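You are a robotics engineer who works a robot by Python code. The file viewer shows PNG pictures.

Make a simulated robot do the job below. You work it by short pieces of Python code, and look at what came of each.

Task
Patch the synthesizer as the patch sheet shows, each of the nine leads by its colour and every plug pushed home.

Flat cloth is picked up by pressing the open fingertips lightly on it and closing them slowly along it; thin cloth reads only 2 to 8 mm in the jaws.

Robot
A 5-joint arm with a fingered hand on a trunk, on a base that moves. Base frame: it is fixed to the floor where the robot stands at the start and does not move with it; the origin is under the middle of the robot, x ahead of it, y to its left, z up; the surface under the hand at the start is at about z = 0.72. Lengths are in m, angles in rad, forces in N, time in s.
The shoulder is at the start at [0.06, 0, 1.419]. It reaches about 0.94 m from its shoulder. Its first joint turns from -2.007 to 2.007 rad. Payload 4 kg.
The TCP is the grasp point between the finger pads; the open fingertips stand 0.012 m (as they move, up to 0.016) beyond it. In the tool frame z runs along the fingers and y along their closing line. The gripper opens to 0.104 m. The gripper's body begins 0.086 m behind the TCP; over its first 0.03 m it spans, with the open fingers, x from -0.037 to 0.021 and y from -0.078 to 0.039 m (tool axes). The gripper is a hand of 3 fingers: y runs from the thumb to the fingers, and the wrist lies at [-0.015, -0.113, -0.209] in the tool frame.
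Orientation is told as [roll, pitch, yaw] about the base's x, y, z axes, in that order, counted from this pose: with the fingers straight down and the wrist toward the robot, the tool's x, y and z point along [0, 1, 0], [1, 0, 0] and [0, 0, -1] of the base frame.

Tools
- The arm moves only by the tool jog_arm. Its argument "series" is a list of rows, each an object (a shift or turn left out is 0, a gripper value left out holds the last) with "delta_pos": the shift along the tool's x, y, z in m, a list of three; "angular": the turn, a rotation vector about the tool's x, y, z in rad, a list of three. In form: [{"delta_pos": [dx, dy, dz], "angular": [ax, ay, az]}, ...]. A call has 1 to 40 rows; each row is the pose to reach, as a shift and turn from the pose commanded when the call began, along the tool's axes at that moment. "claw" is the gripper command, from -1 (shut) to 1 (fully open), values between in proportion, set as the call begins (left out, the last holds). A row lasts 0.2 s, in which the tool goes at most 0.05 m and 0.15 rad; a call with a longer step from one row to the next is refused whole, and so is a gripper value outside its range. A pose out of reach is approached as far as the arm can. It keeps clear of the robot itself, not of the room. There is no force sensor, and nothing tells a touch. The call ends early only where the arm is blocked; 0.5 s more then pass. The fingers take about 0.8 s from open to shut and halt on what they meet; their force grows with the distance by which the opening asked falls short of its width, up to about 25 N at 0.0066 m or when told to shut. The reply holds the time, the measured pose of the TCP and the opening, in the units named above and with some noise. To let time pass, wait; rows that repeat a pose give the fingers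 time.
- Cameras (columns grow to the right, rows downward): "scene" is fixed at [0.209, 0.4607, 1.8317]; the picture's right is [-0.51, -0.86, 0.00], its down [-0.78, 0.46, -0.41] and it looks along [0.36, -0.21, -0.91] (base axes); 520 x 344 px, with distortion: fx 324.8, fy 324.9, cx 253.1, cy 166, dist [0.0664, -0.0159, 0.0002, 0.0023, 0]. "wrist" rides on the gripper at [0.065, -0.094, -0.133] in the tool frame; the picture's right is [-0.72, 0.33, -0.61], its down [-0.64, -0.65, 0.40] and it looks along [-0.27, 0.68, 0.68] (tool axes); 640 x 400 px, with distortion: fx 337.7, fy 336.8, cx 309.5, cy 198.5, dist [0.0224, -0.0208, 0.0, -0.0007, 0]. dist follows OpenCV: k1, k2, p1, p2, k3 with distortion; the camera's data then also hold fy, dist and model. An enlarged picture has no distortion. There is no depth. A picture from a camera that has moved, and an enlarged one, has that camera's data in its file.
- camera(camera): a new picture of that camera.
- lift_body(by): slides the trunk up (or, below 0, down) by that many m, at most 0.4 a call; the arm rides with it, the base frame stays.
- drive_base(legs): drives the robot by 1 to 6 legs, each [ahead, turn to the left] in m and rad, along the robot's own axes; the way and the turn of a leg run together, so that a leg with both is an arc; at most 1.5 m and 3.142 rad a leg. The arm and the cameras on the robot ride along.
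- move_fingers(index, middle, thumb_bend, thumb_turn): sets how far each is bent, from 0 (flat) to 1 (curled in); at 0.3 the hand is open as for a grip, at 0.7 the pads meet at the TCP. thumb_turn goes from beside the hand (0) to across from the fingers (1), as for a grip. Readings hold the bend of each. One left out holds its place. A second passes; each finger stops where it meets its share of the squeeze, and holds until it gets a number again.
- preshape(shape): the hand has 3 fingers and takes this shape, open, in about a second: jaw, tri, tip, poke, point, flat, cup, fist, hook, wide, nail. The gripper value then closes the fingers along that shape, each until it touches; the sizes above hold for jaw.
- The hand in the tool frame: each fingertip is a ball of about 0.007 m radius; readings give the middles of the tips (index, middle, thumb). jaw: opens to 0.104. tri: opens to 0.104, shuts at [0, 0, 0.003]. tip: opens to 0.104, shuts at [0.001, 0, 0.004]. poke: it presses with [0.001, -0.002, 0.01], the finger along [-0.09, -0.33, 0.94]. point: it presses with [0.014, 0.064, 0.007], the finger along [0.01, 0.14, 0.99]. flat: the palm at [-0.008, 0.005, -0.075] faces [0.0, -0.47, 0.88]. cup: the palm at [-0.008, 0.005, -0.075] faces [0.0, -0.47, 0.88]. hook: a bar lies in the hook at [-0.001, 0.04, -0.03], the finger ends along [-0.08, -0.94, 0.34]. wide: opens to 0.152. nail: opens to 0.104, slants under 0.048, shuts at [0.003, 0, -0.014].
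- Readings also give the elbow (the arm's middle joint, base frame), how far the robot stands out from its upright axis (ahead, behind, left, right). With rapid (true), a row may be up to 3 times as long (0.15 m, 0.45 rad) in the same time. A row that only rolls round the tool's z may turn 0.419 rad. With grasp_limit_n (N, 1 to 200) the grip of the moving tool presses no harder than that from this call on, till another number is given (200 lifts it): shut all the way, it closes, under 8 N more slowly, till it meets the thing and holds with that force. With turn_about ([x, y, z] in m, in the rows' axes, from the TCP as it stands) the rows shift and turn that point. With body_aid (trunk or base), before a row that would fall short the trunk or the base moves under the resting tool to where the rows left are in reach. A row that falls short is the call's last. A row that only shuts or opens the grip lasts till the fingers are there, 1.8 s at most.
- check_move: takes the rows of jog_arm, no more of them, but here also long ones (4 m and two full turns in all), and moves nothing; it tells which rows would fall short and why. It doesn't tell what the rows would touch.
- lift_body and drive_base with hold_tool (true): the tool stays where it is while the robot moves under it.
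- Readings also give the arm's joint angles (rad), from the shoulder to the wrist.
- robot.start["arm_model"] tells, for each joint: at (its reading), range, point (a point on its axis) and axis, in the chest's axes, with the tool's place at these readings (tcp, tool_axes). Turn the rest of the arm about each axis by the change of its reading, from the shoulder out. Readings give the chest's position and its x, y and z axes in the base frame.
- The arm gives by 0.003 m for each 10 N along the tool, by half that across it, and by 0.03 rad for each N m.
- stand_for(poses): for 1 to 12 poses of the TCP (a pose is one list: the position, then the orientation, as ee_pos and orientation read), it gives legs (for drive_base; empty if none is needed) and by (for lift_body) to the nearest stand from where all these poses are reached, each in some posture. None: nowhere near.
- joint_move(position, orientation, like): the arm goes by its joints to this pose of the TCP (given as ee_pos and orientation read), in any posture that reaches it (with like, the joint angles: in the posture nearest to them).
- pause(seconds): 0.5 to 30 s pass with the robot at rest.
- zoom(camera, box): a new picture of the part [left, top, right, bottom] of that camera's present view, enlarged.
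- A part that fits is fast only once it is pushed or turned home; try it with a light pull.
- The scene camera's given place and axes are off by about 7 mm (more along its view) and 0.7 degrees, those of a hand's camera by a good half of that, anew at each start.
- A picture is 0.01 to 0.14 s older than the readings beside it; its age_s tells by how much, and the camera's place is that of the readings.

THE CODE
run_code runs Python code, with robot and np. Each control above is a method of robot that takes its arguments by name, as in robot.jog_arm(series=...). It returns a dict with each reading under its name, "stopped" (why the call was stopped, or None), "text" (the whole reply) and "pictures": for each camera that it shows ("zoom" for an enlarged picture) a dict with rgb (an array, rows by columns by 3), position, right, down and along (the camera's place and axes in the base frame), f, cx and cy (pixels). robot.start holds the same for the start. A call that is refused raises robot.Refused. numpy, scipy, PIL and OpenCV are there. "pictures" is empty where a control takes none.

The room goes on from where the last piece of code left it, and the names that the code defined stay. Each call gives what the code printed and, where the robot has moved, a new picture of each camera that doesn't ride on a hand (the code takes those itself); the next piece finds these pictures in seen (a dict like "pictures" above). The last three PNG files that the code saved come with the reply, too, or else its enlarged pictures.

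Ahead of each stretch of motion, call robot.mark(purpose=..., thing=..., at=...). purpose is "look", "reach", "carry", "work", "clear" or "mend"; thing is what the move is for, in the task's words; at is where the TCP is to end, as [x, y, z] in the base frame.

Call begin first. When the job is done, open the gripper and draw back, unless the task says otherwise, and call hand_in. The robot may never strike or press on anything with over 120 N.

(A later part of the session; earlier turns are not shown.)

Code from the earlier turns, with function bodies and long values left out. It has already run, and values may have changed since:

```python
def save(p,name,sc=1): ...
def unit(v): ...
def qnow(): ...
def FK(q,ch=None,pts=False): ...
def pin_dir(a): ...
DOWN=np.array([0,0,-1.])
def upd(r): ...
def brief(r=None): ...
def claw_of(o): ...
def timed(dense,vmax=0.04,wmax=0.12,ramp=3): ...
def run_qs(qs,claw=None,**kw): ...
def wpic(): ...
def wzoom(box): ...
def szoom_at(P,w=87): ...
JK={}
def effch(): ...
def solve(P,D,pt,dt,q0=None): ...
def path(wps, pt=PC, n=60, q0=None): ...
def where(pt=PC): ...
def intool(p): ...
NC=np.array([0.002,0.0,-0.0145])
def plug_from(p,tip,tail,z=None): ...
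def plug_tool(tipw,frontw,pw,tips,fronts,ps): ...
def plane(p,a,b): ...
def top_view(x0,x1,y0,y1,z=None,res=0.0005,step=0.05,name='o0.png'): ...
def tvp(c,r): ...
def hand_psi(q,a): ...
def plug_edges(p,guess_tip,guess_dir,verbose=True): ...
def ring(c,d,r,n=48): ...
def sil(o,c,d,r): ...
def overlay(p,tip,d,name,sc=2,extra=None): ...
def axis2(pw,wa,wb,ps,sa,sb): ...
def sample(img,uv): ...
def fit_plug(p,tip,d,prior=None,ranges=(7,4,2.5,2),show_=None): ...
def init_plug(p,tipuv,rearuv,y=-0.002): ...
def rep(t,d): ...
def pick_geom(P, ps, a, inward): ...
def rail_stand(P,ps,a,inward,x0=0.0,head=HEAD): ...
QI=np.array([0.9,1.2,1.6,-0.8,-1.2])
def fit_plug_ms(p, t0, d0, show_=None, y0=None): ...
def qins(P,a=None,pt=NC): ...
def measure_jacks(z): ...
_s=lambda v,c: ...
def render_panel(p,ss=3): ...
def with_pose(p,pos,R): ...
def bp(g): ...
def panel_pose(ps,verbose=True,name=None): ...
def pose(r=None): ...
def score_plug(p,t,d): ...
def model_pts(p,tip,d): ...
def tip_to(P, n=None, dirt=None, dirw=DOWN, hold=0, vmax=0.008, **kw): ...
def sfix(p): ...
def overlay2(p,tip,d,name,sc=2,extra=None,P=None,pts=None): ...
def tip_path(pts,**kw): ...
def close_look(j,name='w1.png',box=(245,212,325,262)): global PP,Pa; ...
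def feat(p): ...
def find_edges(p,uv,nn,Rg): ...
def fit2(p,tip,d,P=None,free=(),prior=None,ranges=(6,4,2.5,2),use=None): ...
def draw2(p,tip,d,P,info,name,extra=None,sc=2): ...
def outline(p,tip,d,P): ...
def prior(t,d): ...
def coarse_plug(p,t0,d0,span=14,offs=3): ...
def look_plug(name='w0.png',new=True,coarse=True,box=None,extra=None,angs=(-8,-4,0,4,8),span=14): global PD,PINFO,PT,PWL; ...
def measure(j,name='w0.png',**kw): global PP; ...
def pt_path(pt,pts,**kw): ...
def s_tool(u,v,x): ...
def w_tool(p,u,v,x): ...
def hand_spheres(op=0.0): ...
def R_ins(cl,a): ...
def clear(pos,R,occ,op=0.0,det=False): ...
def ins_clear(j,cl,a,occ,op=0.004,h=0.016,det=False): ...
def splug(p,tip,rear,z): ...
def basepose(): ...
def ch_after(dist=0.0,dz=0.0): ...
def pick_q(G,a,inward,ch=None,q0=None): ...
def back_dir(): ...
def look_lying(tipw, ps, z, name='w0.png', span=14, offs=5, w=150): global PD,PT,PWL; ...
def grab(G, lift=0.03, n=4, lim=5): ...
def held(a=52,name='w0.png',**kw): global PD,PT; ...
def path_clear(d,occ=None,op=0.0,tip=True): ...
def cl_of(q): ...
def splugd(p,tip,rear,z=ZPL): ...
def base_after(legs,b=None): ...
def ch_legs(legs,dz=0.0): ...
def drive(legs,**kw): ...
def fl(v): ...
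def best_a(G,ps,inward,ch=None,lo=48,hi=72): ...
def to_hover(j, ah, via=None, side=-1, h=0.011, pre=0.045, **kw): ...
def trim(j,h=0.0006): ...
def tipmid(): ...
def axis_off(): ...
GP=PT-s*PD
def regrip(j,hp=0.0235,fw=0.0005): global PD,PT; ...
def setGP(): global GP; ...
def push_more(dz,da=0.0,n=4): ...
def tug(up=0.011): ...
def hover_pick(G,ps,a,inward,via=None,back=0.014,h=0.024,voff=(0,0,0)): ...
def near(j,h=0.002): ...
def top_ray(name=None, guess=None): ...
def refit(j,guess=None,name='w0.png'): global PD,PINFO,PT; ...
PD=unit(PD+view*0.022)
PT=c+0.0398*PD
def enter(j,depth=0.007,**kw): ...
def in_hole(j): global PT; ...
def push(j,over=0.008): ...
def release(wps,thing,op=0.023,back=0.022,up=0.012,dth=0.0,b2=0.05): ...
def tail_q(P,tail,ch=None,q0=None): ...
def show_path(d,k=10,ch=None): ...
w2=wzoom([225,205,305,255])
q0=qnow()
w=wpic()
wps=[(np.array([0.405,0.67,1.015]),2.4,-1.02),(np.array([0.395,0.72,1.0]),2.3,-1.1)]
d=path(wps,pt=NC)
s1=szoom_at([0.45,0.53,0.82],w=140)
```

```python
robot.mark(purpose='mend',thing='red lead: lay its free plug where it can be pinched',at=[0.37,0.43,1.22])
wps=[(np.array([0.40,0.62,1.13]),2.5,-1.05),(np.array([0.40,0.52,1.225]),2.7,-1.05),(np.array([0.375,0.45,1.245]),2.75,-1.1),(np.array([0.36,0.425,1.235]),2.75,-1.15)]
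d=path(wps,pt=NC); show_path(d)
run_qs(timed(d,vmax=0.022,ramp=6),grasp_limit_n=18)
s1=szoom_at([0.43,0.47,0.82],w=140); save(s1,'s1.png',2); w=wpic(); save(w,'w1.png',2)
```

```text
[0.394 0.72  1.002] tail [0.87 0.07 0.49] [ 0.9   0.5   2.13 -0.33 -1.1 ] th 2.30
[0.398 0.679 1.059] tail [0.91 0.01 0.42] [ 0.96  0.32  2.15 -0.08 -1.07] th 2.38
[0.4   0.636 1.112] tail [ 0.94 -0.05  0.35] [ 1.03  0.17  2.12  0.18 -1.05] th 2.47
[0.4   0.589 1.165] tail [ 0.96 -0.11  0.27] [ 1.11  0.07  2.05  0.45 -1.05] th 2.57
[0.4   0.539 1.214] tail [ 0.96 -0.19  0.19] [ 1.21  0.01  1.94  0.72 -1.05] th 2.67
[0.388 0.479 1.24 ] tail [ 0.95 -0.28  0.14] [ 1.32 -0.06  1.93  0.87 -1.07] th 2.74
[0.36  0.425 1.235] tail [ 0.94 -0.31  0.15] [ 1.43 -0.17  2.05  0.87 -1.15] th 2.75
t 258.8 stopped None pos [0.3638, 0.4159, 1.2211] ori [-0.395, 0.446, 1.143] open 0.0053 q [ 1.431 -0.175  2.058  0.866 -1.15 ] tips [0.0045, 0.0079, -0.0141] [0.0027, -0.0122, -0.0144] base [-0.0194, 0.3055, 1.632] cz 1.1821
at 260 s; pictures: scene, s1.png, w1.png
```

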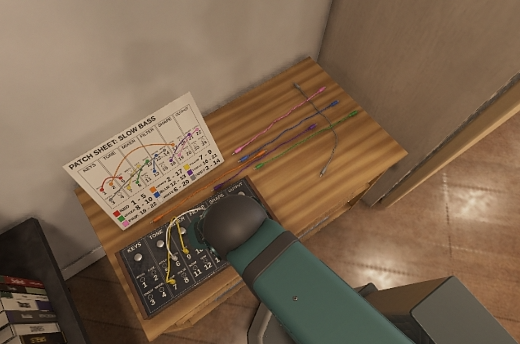

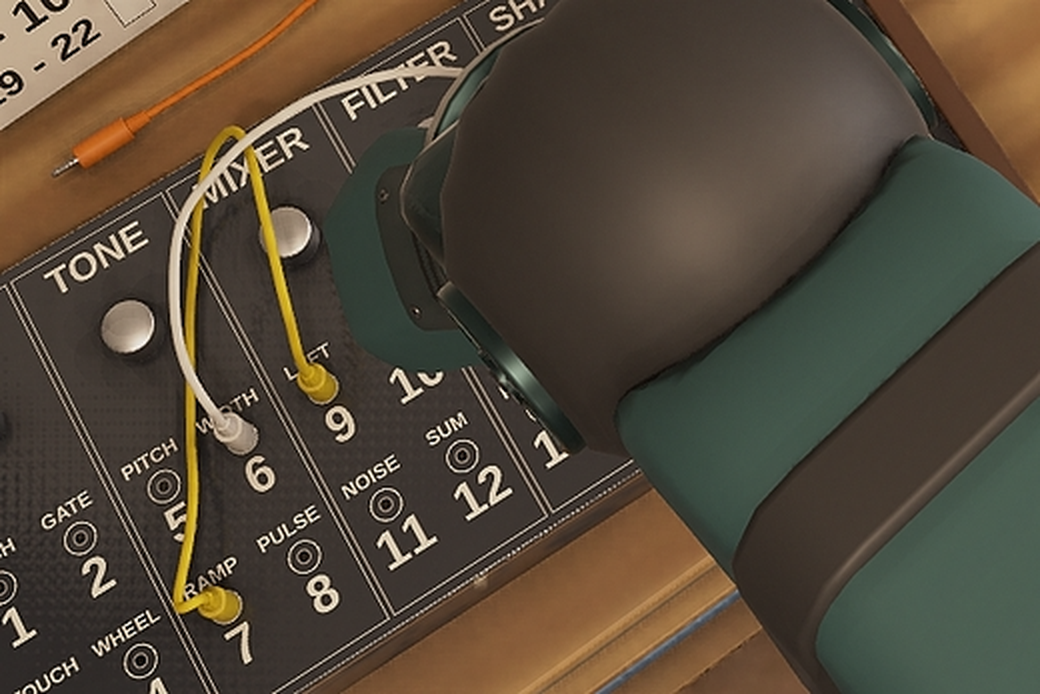

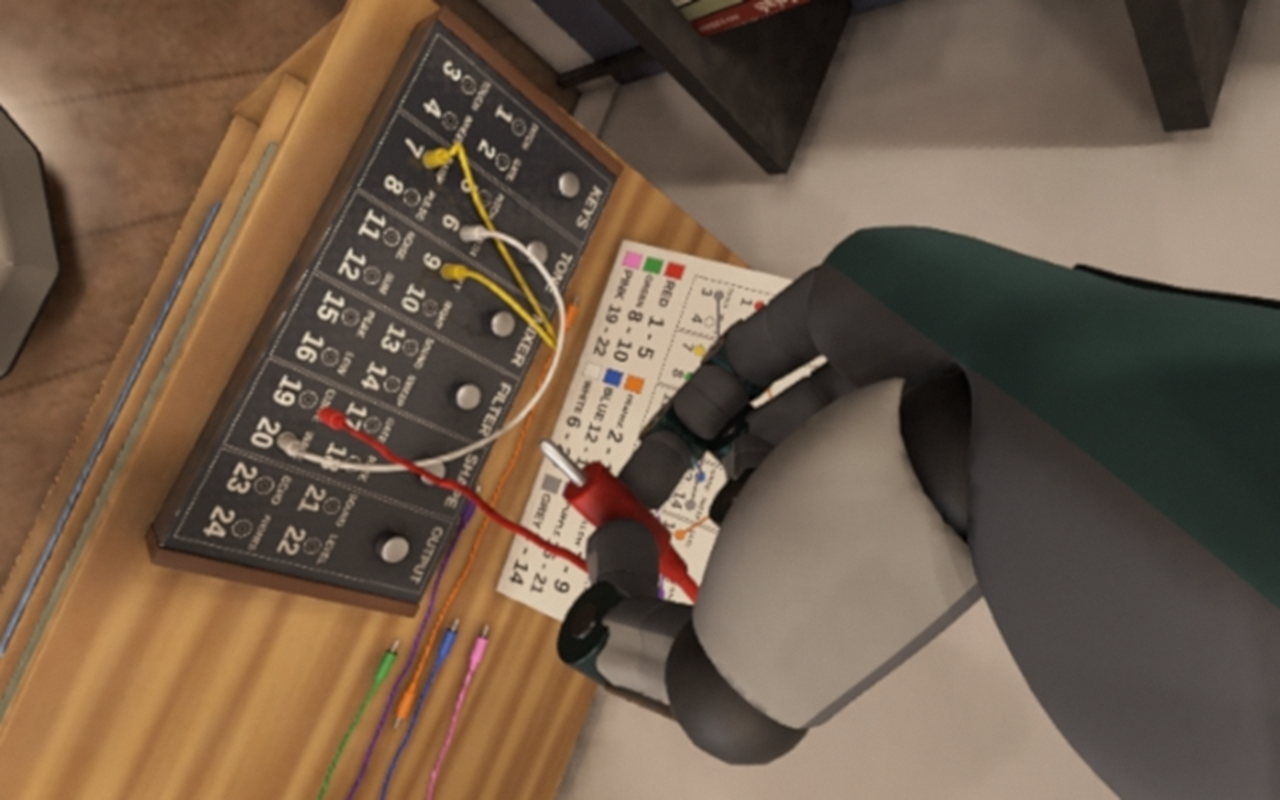

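```python
wps=[(np.array([0.36,0.41,1.208]),2.78,-1.35),(np.array([0.365,0.47,1.19]),2.75,-1.5),(np.array([0.35,0.56,1.145]),2.6,-1.48),(np.array([0.34,0.64,1.06]),2.4,-1.35),(np.array([0.37,0.68,0.97]),2.2,-1.28)]
d=path(wps,pt=NC); show_path(d)
run_qs(timed(d,vmax=0.022,ramp=3))
s1=szoom_at([0.45,0.53,0.82],w=140); save(s1,'s1.png',2)
```

```text
[0.359 0.424 1.232] tail [ 0.94 -0.31  0.15] [ 1.43 -0.18  2.06  0.87 -1.15] th 2.75
[0.362 0.427 1.2  ] tail [ 0.99 -0.02  0.17] [ 1.41 -0.14  2.12  0.79 -1.43] th 2.77
[0.362 0.503 1.176] tail [0.95 0.22 0.23] [ 1.22 -0.1   2.17  0.64 -1.5 ] th 2.71
[0.349 0.567 1.14 ] tail [0.88 0.32 0.35] [ 1.07 -0.06  2.28  0.37 -1.48] th 2.58
[0.341 0.62  1.088] tail [0.84 0.31 0.44] [ 0.97  0.07  2.35  0.04 -1.39] th 2.46
[0.345 0.657 1.029] tail [0.81 0.25 0.54] [ 0.91  0.28  2.39 -0.34 -1.32] th 2.33
[0.37 0.68 0.97] tail [0.77 0.17 0.62] [ 0.92  0.55  2.33 -0.67 -1.28] th 2.20
t 265.5 stopped None pos [0.3853, 0.6799, 0.9644] ori [-0.91, 0.168, 1.607] open 0.0048 q [ 0.918  0.552  2.32  -0.677 -1.285] tips [0.0045, 0.0079, -0.0141] [0.0027, -0.0122, -0.0144] base [-0.0194, 0.3055, 1.632] cz 1.1822
at 265 s; pictures: scene, s1.png
```

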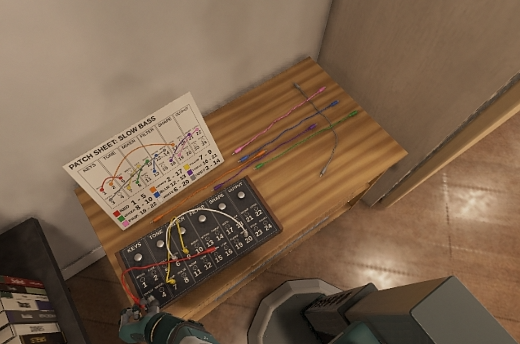

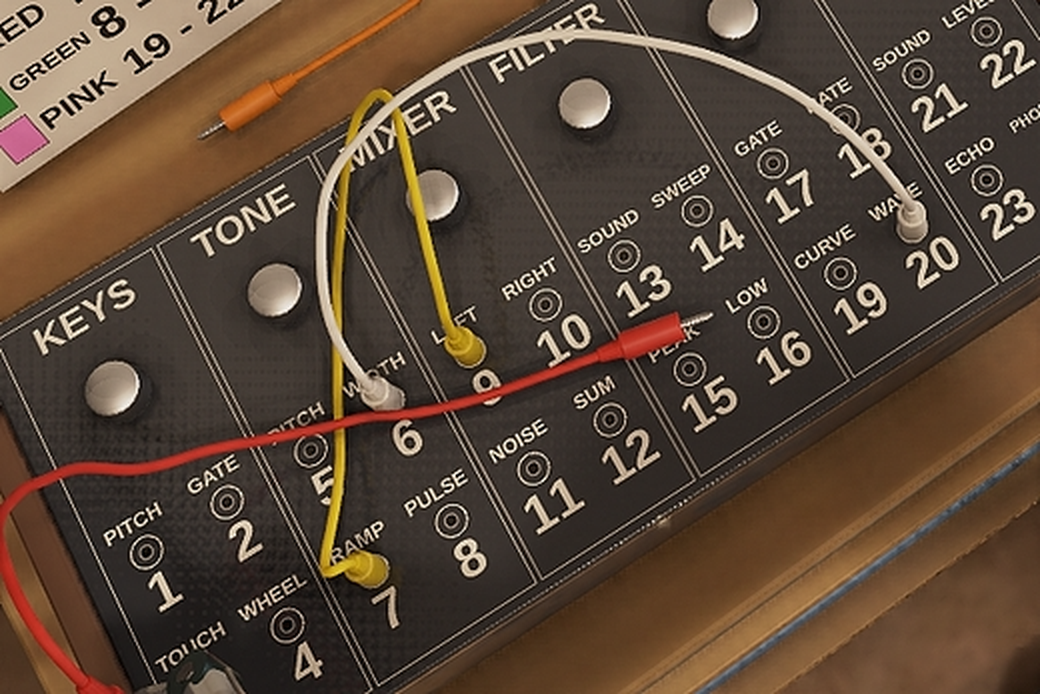

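```python
robot.mark(purpose='carry',thing='red plug to jack 1',at=fl(JK[1]+[0.03,0,0.025]))
held(a=102,span=12,box=(235,200,375,288),name=None)
qh=solve(JK[1]+[-0.001,-0.004,0.010],DOWN,PT,pin_dir(61),QI); th,ro=qh[1:4].sum(),qh[4]; ph=FK(qh,effch()); ph=ph[0]+ph[1]@NC
d=path([(ph+[-0.025,-0.01,0.06],th+0.1,ro-0.01),(ph+[-0.003,-0.005,0.012],th+0.02,ro),qh],pt=NC); path_clear(d); print(cl_of(qh))
run_qs(timed(d),grasp_limit_n=14)
e=measure(1,span=20,box=(235,200,375,288)); print(axis_off())
s1=szoom_at([0.45,0.57,0.82],w=140); save(s1,'s1.png',2)
```

```text
tip [ 0.0333 -0.0021 -0.0128] a 92.5 yaw 1.2 tau 19.3 rb 5.87 [29, 15, 17, 7, 3, 6, 8, 3] alts [(60, 21.0, -0.2), (52, 23.8, -4.5), (51, 23.8, -4.4), (45, 30.7, -8.5), (41, 35.0, -11.0)]
pinch to tip 31.2 mm, axis off the pinch [ 0.1 -0.8  3.1]
least clearance (np.float64(0.0296), 'panel', 59) lowest tip 0.0100
84.18815675006321
t 267.3 stopped None pos [0.4937, 0.6872, 0.8119] ori [-1.063, 0.001, 1.466] open 0.0034 q [ 1.026  1.183  1.854 -1.068 -1.25 ] tips [0.0033, 0.0082, -0.0137] [0.0029, -0.0116, -0.0151] base [-0.0194, 0.3055, 1.632] cz 1.1822
panel: n 257 in 237 med 0.13 dx [ 3.6  0.7  1.9 -2.7 -0.4 -1.5] sd [0.02 0.02 0.02 0.25 0.21 0.29]
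tip [ 0.0328 -0.0016 -0.0083] a 86.0 yaw 2.1 tau 13.0 rb 5.87 [26, 16, 20, 9, 4, 6, 9, 3] alts [(67, 13.0, -0.0), (66, 13.0, -0.0), (57, 18.0, -3.2), (56, 18.0, -3.2), (56, 17.9, -3.5)]
tip - jack [ 4.26 -5.7   7.68] axis [-0.418  0.078 -0.905] tilt 25.2
(np.float64(0.030018950281575484), array([-0.00023971, -0.00098931,  0.00398697]))
at 267 s; pictures: scene, w0.png, s1.png
```

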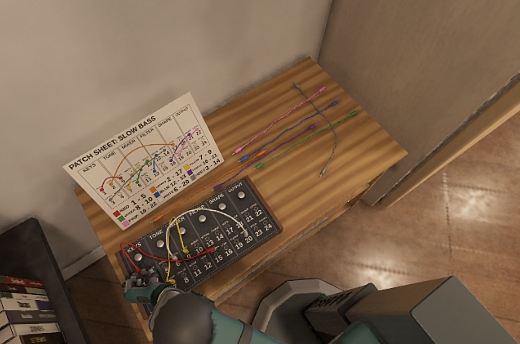

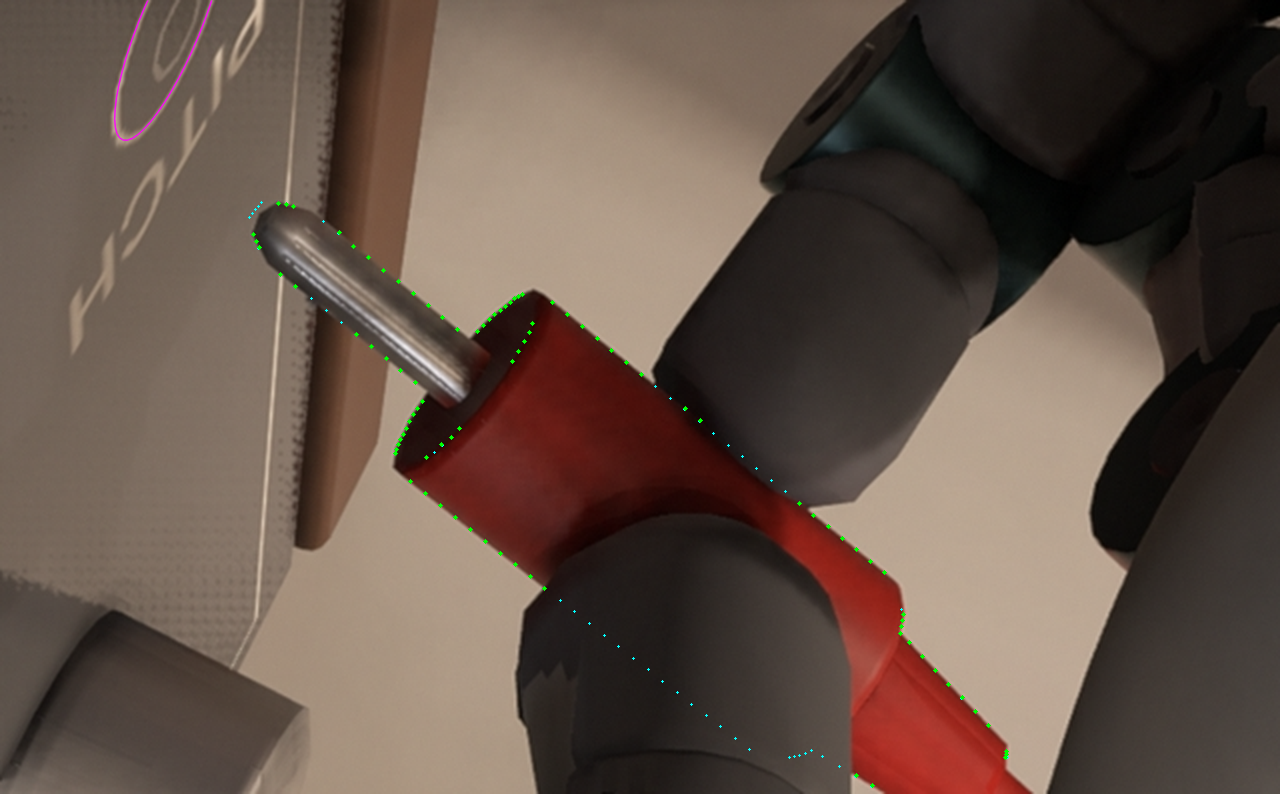

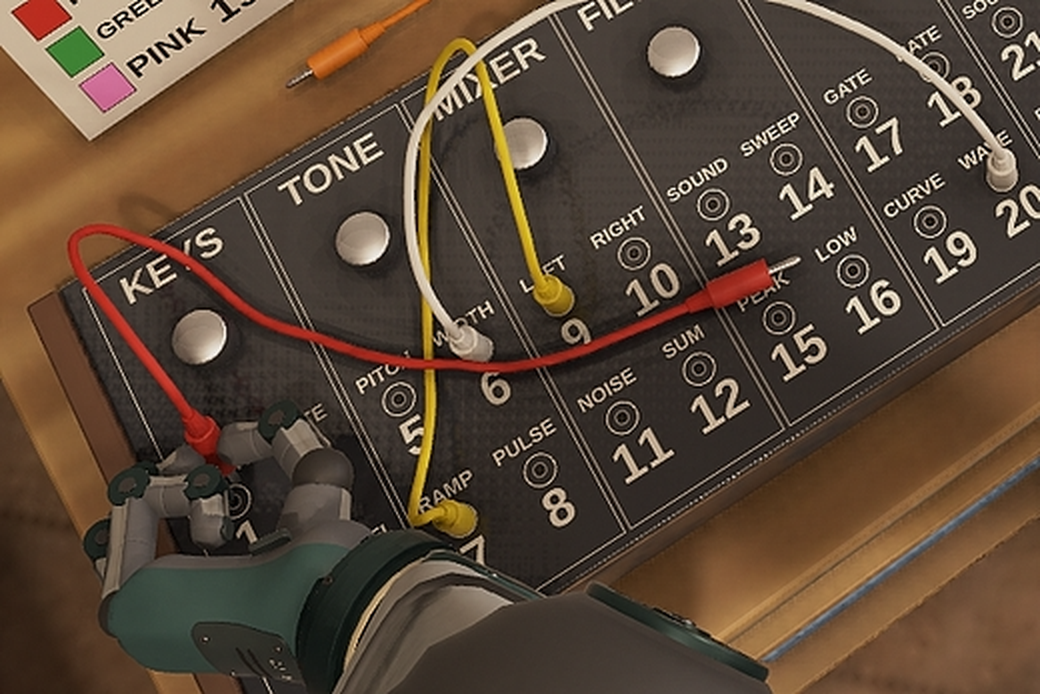

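```python
BOX=(235,200,375,288)
def near(j,h=0.002,**kw):
    p0=where(PT); P=JK[j]+[0,0,h]
    tip_path([p0+(P-p0)*np.array([min(1,s*1.25),min(1,s*1.25),s]) for s in (0.5,0.85,1.0)],**kw)
    e=measure(j,angs=(-8,-4,0,4,8),span=8); print(axis_off()); return e
e=near(1,0.002,grasp_limit_n=10)
```

```text
t 268.4 stopped None pos [0.4882, 0.6939, 0.8062] ori [-1.063, 0.003, 1.48] open 0.0043 q [ 1.014  1.199  1.843 -1.073 -1.248] tips [0.0033, 0.0082, -0.0137] [0.0029, -0.0116, -0.0151] base [-0.0194, 0.3055, 1.632] cz 1.1822
panel: n 211 in 198 med 0.14 dx [ 2.7  0.7  1.6 -2.9 -0.4 -3.4] sd [0.02 0.03 0.02 0.25 0.22 0.35]
tip [ 0.0328 -0.0028 -0.0084] a 86.5 yaw -0.8 tau 15.2 rb 5.88 [28, 20, 20, 10, 2, 6, 10, 3] alts [(66, 15.2, -0.1), (66, 15.3, -0.1), (65, 15.3, -0.1), (65, 15.3, -0.1), (54, 20.3, -4.1)]
tip - jack [-0.49 -0.42  2.05] axis [-0.431  0.025 -0.902] tilt 25.6
(np.float64(0.030020083728999718), array([-0.00026565, -0.00065044,  0.00414358]))
at 269 s; pictures: scene, w0.png
```

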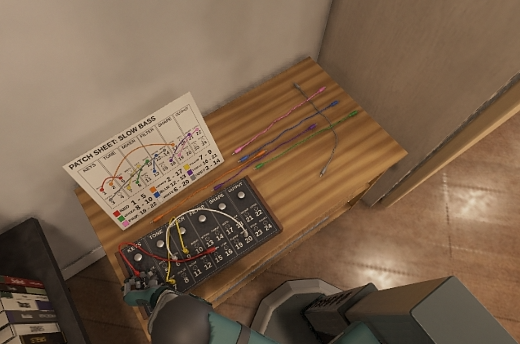

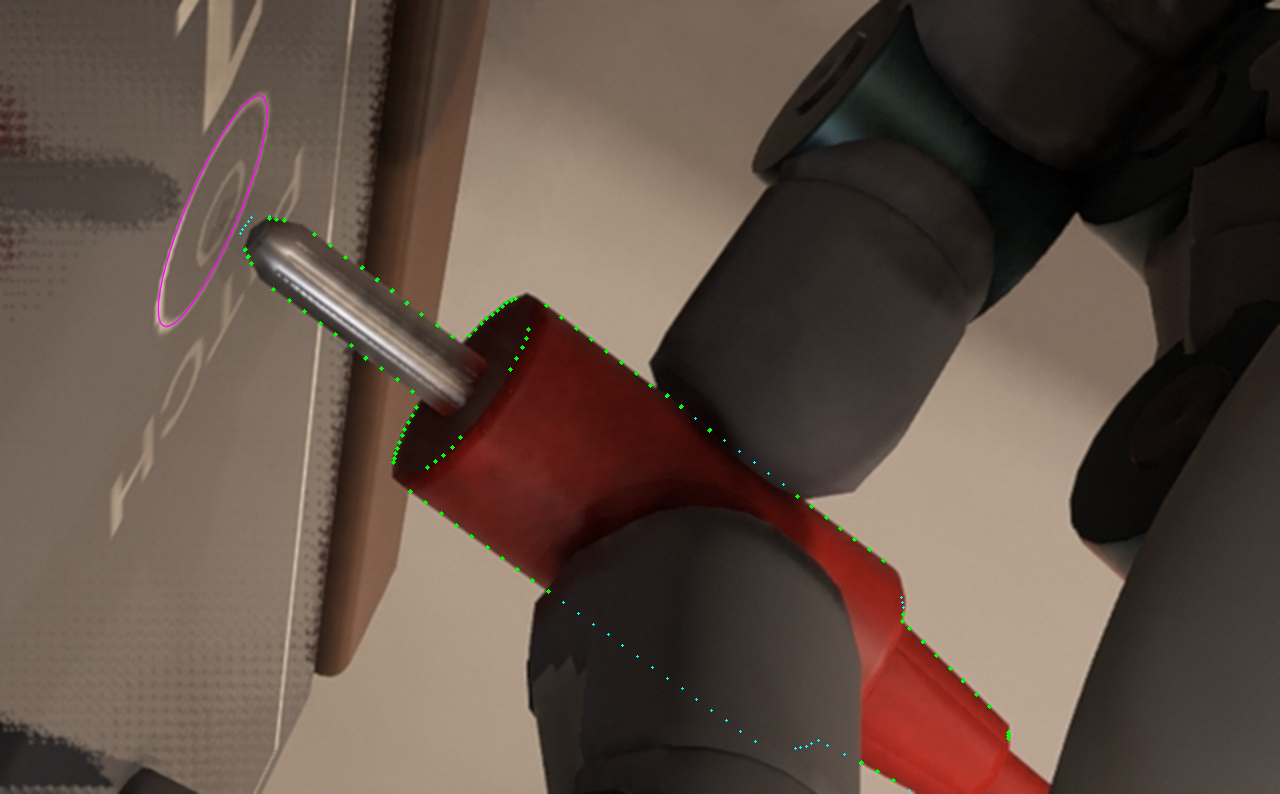

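```python
def enter(j,depth=0.007,**kw):
    s=setGP(); p0=where(PT); g0=where(GP); off=g0-p0; al=np.degrees(np.arctan2(np.hypot(*off[:2]),off[2])); u=np.r_[unit(off[:2]),0]
    dep=lambda a: float(np.interp(a,[0,5,10,15,25,45],[depth,min(depth,0.0062),0.0042,0.0033,0.0026,0.002]))
    at=lambda a,dp: JK[j]+(s-dp)*(u*np.sin(np.radians(a))+np.array([0,0,np.cos(np.radians(a))]))
    pts=[at(al,-0.0003),at(al,min(dep(al),0.003))]
    n=max(1,int(np.ceil(al/5)))
    pts+=[at(a,dep(a)) for a in np.linspace(al,0,n+1)[1:]]
    pt_path(GP,pts,**kw)
    global PT,PD
    R=pose()[1]; PD=R.T@DOWN; PT=GP+s*PD
    e=measure(j,angs=(-8,-4,0,4,8),span=20); print('pinch-jack',np.round((where(GP)-JK[j])*1e3,1),axis_off()); return e
```

```text
Traceback (most recent call last):
  File "code131", line 10
SyntaxError: name 'PT' is used prior to global declaration
at 269 s; pictures: none, as the robot has not moved
```

```python
def enter(j,depth=0.007,**kw):
    global PT,PD
    s=setGP(); p0=where(PT); g0=where(GP); off=g0-p0; al=np.degrees(np.arctan2(np.hypot(*off[:2]),off[2])); u=np.r_[unit(off[:2]),0]
    dep=lambda a: float(np.interp(a,[0,5,10,15,25,45],[depth,min(depth,0.0062),0.0042,0.0033,0.0026,0.002]))
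    at=lambda a,dp: JK[j]+(s-dp)*(u*np.sin(np.radians(a))+np.array([0,0,np.cos(np.radians(a))]))
    pts=[at(al,-0.0003),at(al,min(dep(al),0.003))]
    n=max(1,int(np.ceil(al/5)))
    pts+=[at(a,dep(a)) for a in np.linspace(al,0,n+1)[1:]]
    pt_path(GP,pts,**kw)
    R=pose()[1]; PD=R.T@DOWN; PT=GP+s*PD
    e=measure(j,angs=(-8,-4,0,4,8),span=20); print('pinch-jack',np.round((where(GP)-JK[j])*1e3,1),axis_off()); return e
robot.mark(purpose='work',thing='red plug into jack 1',at=fl(pose()[0]-[0.013,0,0.014]))
e=enter(1,depth=0.0075,grasp_limit_n=8)
```

```text
t 270.5 stopped None pos [0.4755, 0.6962, 0.7992] ori [-1.059, -0.003, 1.492] open 0.0048 q [ 0.998  1.215  1.855 -1.1   -1.243] tips [0.0025, 0.0093, -0.0133] [0.0016, -0.0134, -0.0153] base [-0.0194, 0.3055, 1.632] cz 1.1822
panel: n 105 in 105 med 0.10 dx [ 3.1  1.8  2.  -0.8 -0.1 -2.8] sd [0.07 0.05 0.02 0.38 0.35 0.71]
tip [ 0.0285 -0.0055  0.0014] a 66.8 yaw -2.9 tau 0.0 rb 5.78 [23, 16, 7, 0, 1, 2, 7, 2] alts [(40, -0.1, 0.0), (40, 0.3, 0.0), (40, 0.6, -1.1), (40, 0.0, 0.0), (37, -0.7, -0.9)]
tip - jack [-2.45 -1.28 -6.22] axis [-0.11  -0.04  -0.993] tilt 6.7
pinch-jack [ 0.2  1.6 21.9] (np.float64(0.030638212188641482), array([-0.00165919, -0.00189025,  0.00362174]))
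at 271 s; pictures: scene, w0.png
```

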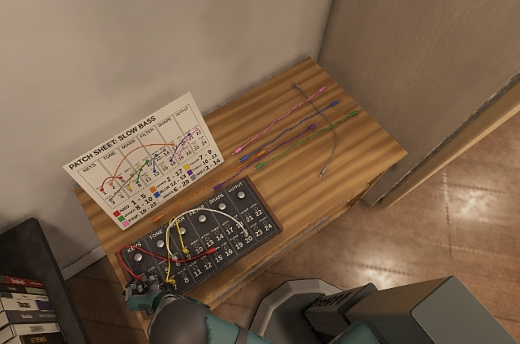

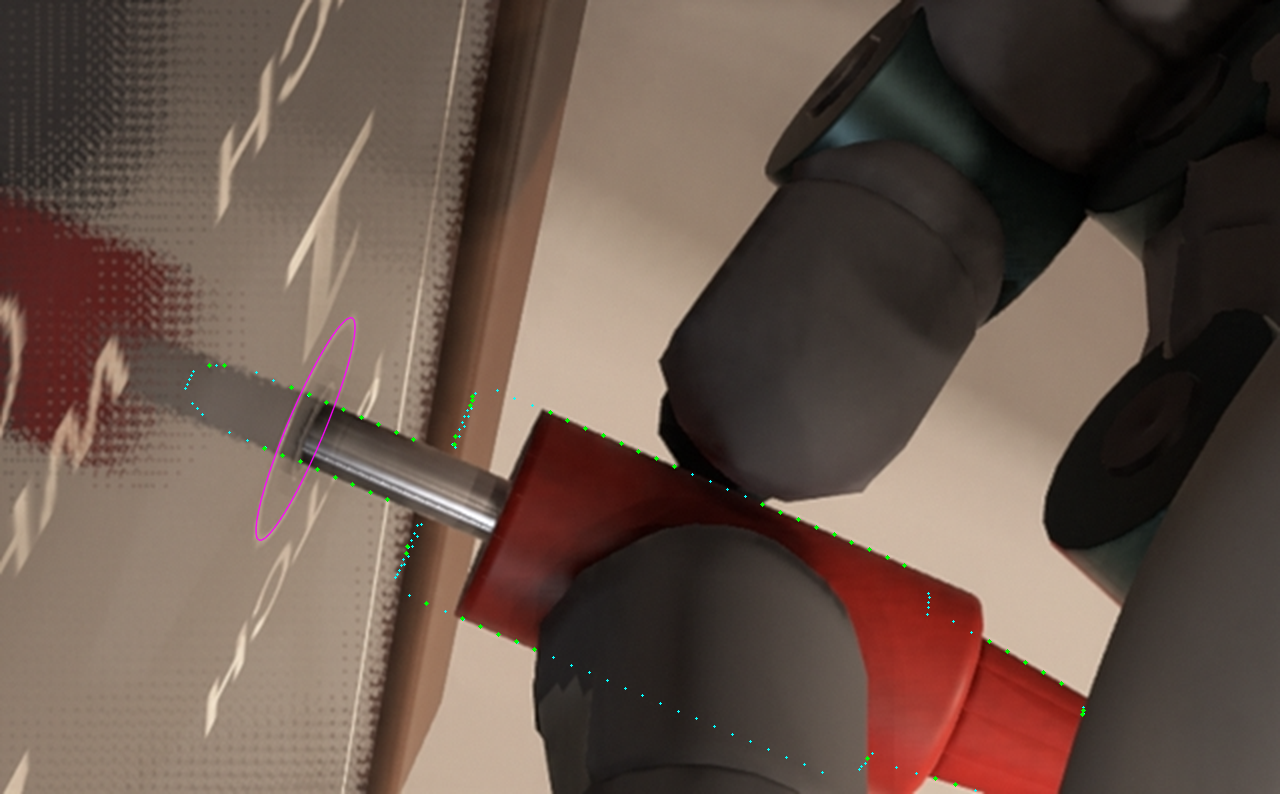

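```python
PT=PT-0.0037*PD
look_plug(new=False,coarse=False); print(np.round((where(PT)-JK[1])*1e3,2),pose()[1]@PD)
e=refit(1); print(pose()[1]@PD)
```

```text
tip [ 0.0243 -0.0037  0.0022] a 66.9 yaw -2.9 tau 1.6 rb 5.89 [25, 20, 20, 0, 7, 0, 6, 0] alts [(61, 1.6, -0.0), (61, 1.6, -0.0), (60, 4.9, -0.7), (60, -1.4, 1.3), (60, -1.3, 1.3)]
[ 0.52  0.3  -2.93] [-0.11191615 -0.03979065 -0.99292068]
top shift mm [-0.33 -0.34] score 5.3
tip [ 0.0237 -0.0027  0.0036] a 64.0 yaw -1.0 tau -1.8 rb 5.91 [25, 19, 20, 0, 8, 0, 5, 0] [(60, -1.5), (60, -1.5), (60, 1.0), (60, 1.0), (55, 4.8)]
tip - jack [ 2.04  1.15 -3.06] tilt 3.5 (np.float64(0.0272582385338763), array([-0.00289648, -0.00020829,  0.00594291]))
[-0.06019272 -0.00956463 -0.99814095]
at 271 s; pictures: s0.png, w0.png
```

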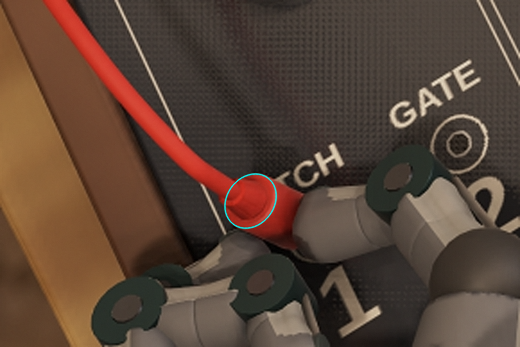

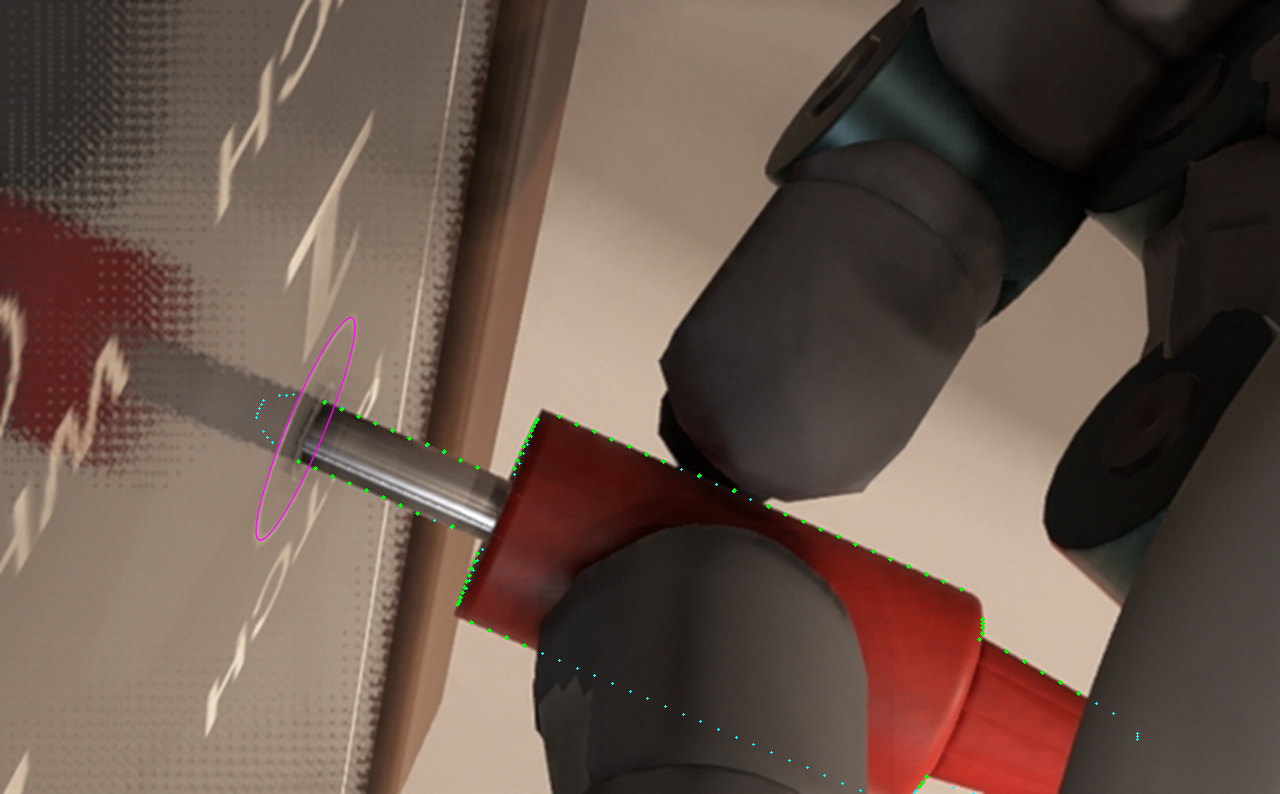

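```python
pos,R=pose(); dw=unit([-0.118,-0.04,-0.992]); PD=R.T@dw; PT=R.T@(JK[1]+[-0.0001,0.0,-0.003]-pos)
def regrip(j,hp=0.0235,fw=0.0005):
    global PT,PD
    pos,R=pose(); tw,dw=pos+R@PT,R@PD; f=-back_dir()
    tgt=tw-dw*((JK[j][2]+hp-tw[2])/-dw[2])+f*fw
    PCc=np.array([0.003,-0.002,-0.0138]); p0=where(PCc); print('shift',np.round((tgt-p0)*1e3,1))
    pt_path(PCc,[p0,p0+(tgt-p0)*0.5,tgt],claw=claw_of(0.017),grasp_limit_n=8)
    upd(robot.jog_arm(series=[{'delta_pos':[0,0,0]}],claw=-1,grasp_limit_n=9)); brief()
    PT=PT-R.T@(tgt-p0)
    e=measure(j,angs=(-4,0,4),span=12); print(axis_off())
regrip(1,hp=0.0275,fw=0.001)
```

```text
shift [ 7.4 -1.   4. ]
t 272.5 stopped None pos [0.4822, 0.6959, 0.8031] ori [-1.062, 0.0, 1.483] open 0.017 q [ 1.007  1.206  1.85  -1.086 -1.246] tips [0.0029, 0.0158, -0.0125] [0.0027, -0.0158, -0.0151] base [-0.0194, 0.3055, 1.632] cz 1.1821
t 273.8 stopped None pos [0.4821, 0.6958, 0.8035] ori [-1.062, -0.001, 1.483] open 0.007 q [ 1.005  1.206  1.85  -1.086 -1.244] tips [0.0041, 0.0086, -0.0137] [0.0031, -0.0126, -0.0162] base [-0.0194, 0.3055, 1.632] cz 1.1822
panel: n 162 in 159 med 0.11 dx [ 3.4  0.1  1.7 -3.6 -0.  -2.8] sd [0.04 0.04 0.02 0.28 0.25 0.45]
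tip [ 0.0306 -0.0024 -0.0012] a 65.5 yaw -2.6 tau -1.2 rb 5.92 [34, 17, 20, 0, 9, 0, 14, 4] alts [(69, -1.0, -0.2), (69, -1.0, -0.1), (69, -1.1, -0.1)]
tip - jack [ 0.95  0.54 -2.72] axis [-0.086 -0.038 -0.996] tilt 5.4
(np.float64(0.030262549141540307), array([-0.00050439,  0.00100847,  0.00121879]))
at 274 s; pictures: scene, w0.png
```

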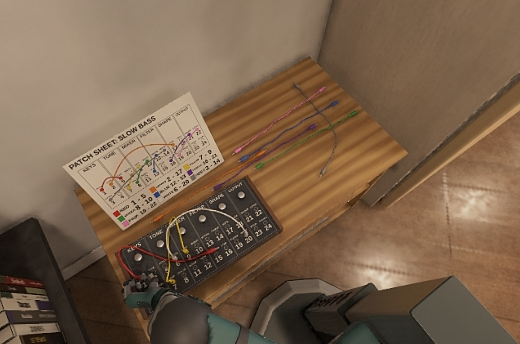

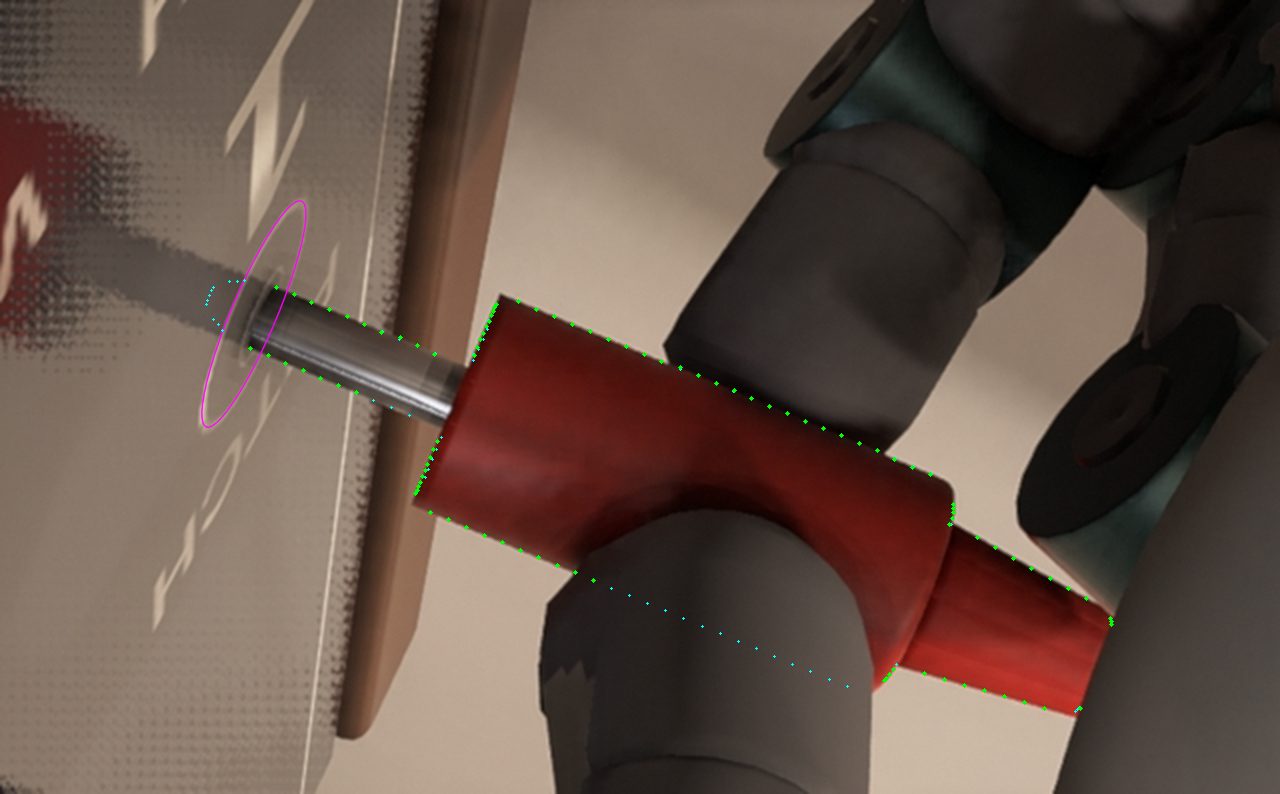

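```python
def upright(j,depth=0.0075,over=0.0006,**kw):
    global PT,PD
    s=setGP(); g0=where(GP); lat=(JK[j]-g0)*[1,1,0]; lat=lat+over*unit(lat); z1=JK[j][2]+s-depth
    pts=[g0+lat*0.55+[0,0,-0.0003],g0+lat+[0,0,-0.001]]; pts+=[np.r_[(g0+lat)[:2],pts[-1][2]+(z1-pts[-1][2])*t] for t in (0.5,1.0)]
    pt_path(GP,pts,**kw)
    R=pose()[1]; PD=R.T@DOWN; PT=GP+s*PD
    e=measure(j,angs=(-8,-4,0,4,8),span=10); print('pinch-jack',np.round((where(GP)-JK[j])*1e3,1),axis_off()); return e
e=upright(1,grasp_limit_n=12)
```

```text
t 275.0 stopped None pos [0.4793, 0.693, 0.8023] ori [-1.06, -0.004, 1.486] open 0.0061 q [ 1.005  1.211  1.857 -1.101 -1.244] tips [0.004, 0.0077, -0.0139] [0.0031, -0.0126, -0.0162] base [-0.0194, 0.3055, 1.632] cz 1.1822
panel: n 136 in 136 med 0.12 dx [ 2.1  1.6  1.2 -3.1  0.9 -2.5] sd [0.05 0.05 0.02 0.31 0.29 0.56]
tip [ 0.029  -0.0008  0.0007] a 60.4 yaw 0.5 tau -6.9 rb 5.89 [29, 18, 19, 0, 8, 0, 14, 2] alts [(65, -6.3, -0.2), (65, -6.5, -0.2), (65, -6.4, -0.1), (65, -6.7, -0.2), (51, 2.7, -4.9)]
tip - jack [ 0.08  0.   -4.62] axis [ 0.009  0.011 -1.   ] tilt 0.8
pinch-jack [ 0.1 -0.3 25. ] (np.float64(0.02987954952626125), array([-0.00057217,  0.00140128,  0.00097962]))
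at 275 s; pictures: scene, w0.png
```

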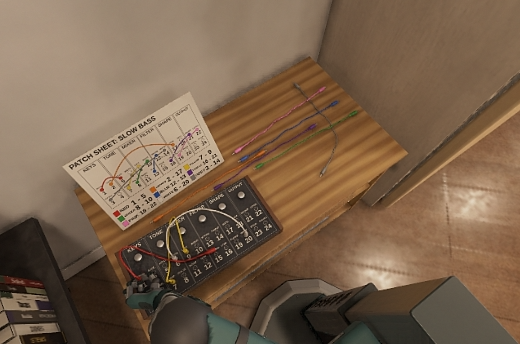

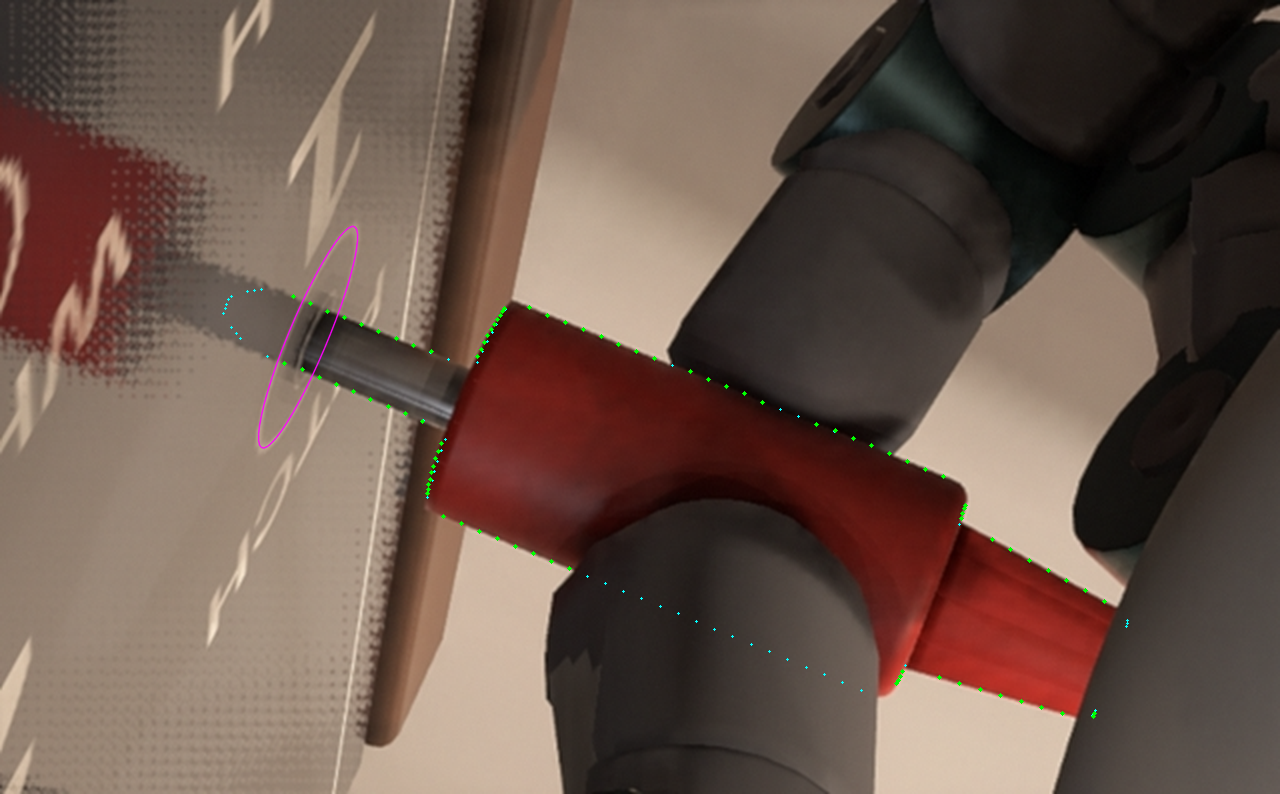

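```python
push(1,over=0.006)
```

```text
fit off by [ 0.1 -0. ] (np.float64(0.029879381393754536), array([-0.00054394,  0.00142408,  0.00092953]))
t 276.6 stopped None pos [0.4798, 0.6929, 0.7905] ori [-1.064, -0.007, 1.487] open 0.0058 q [ 1.005  1.248  1.827 -1.108 -1.243] tips [0.0029, 0.0102, -0.0135] [0.0019, -0.0112, -0.0158] base [-0.0194, 0.3055, 1.632] cz 1.1824
pinch height 13.5 give 3.6
at 277 s; pictures: scene, w0.png
```

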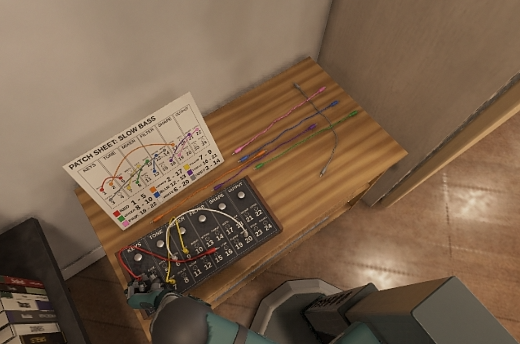

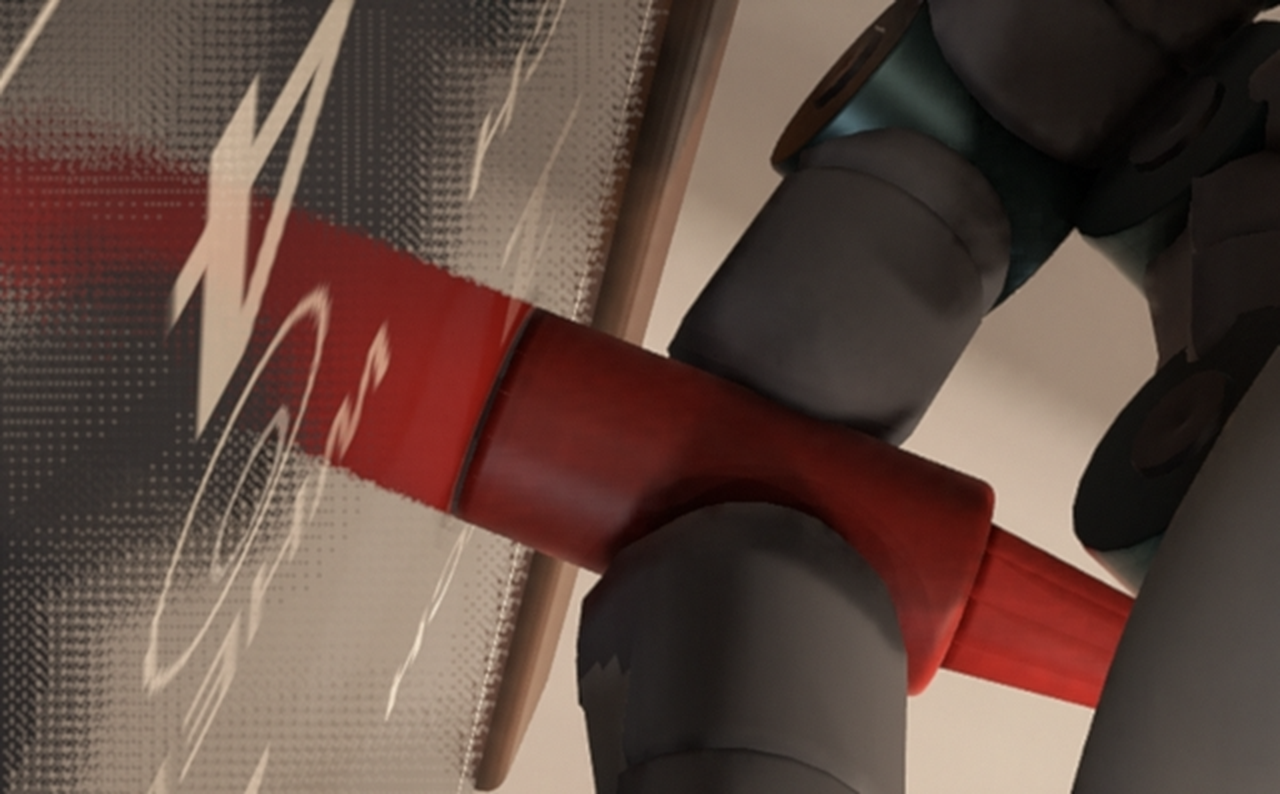

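```python
tug(0.011); OCC=[7,9,6,20,1]
z=szoom_at([0.445,0.49,0.788],w=60); save(z,'s0.png',2)
```

```text
t 277.9 stopped None pos [0.4785, 0.6937, 0.7951] ori [-1.059, -0.001, 1.487] open 0.0056 q [ 1.005  1.23   1.841 -1.1   -1.246] tips [0.004, 0.0099, -0.0127] [0.0033, -0.0136, -0.0153] base [-0.0194, 0.3055, 1.632] cz 1.1826
rose 4.7 mm
at 278 s; pictures: scene, w0.png, s0.png
```

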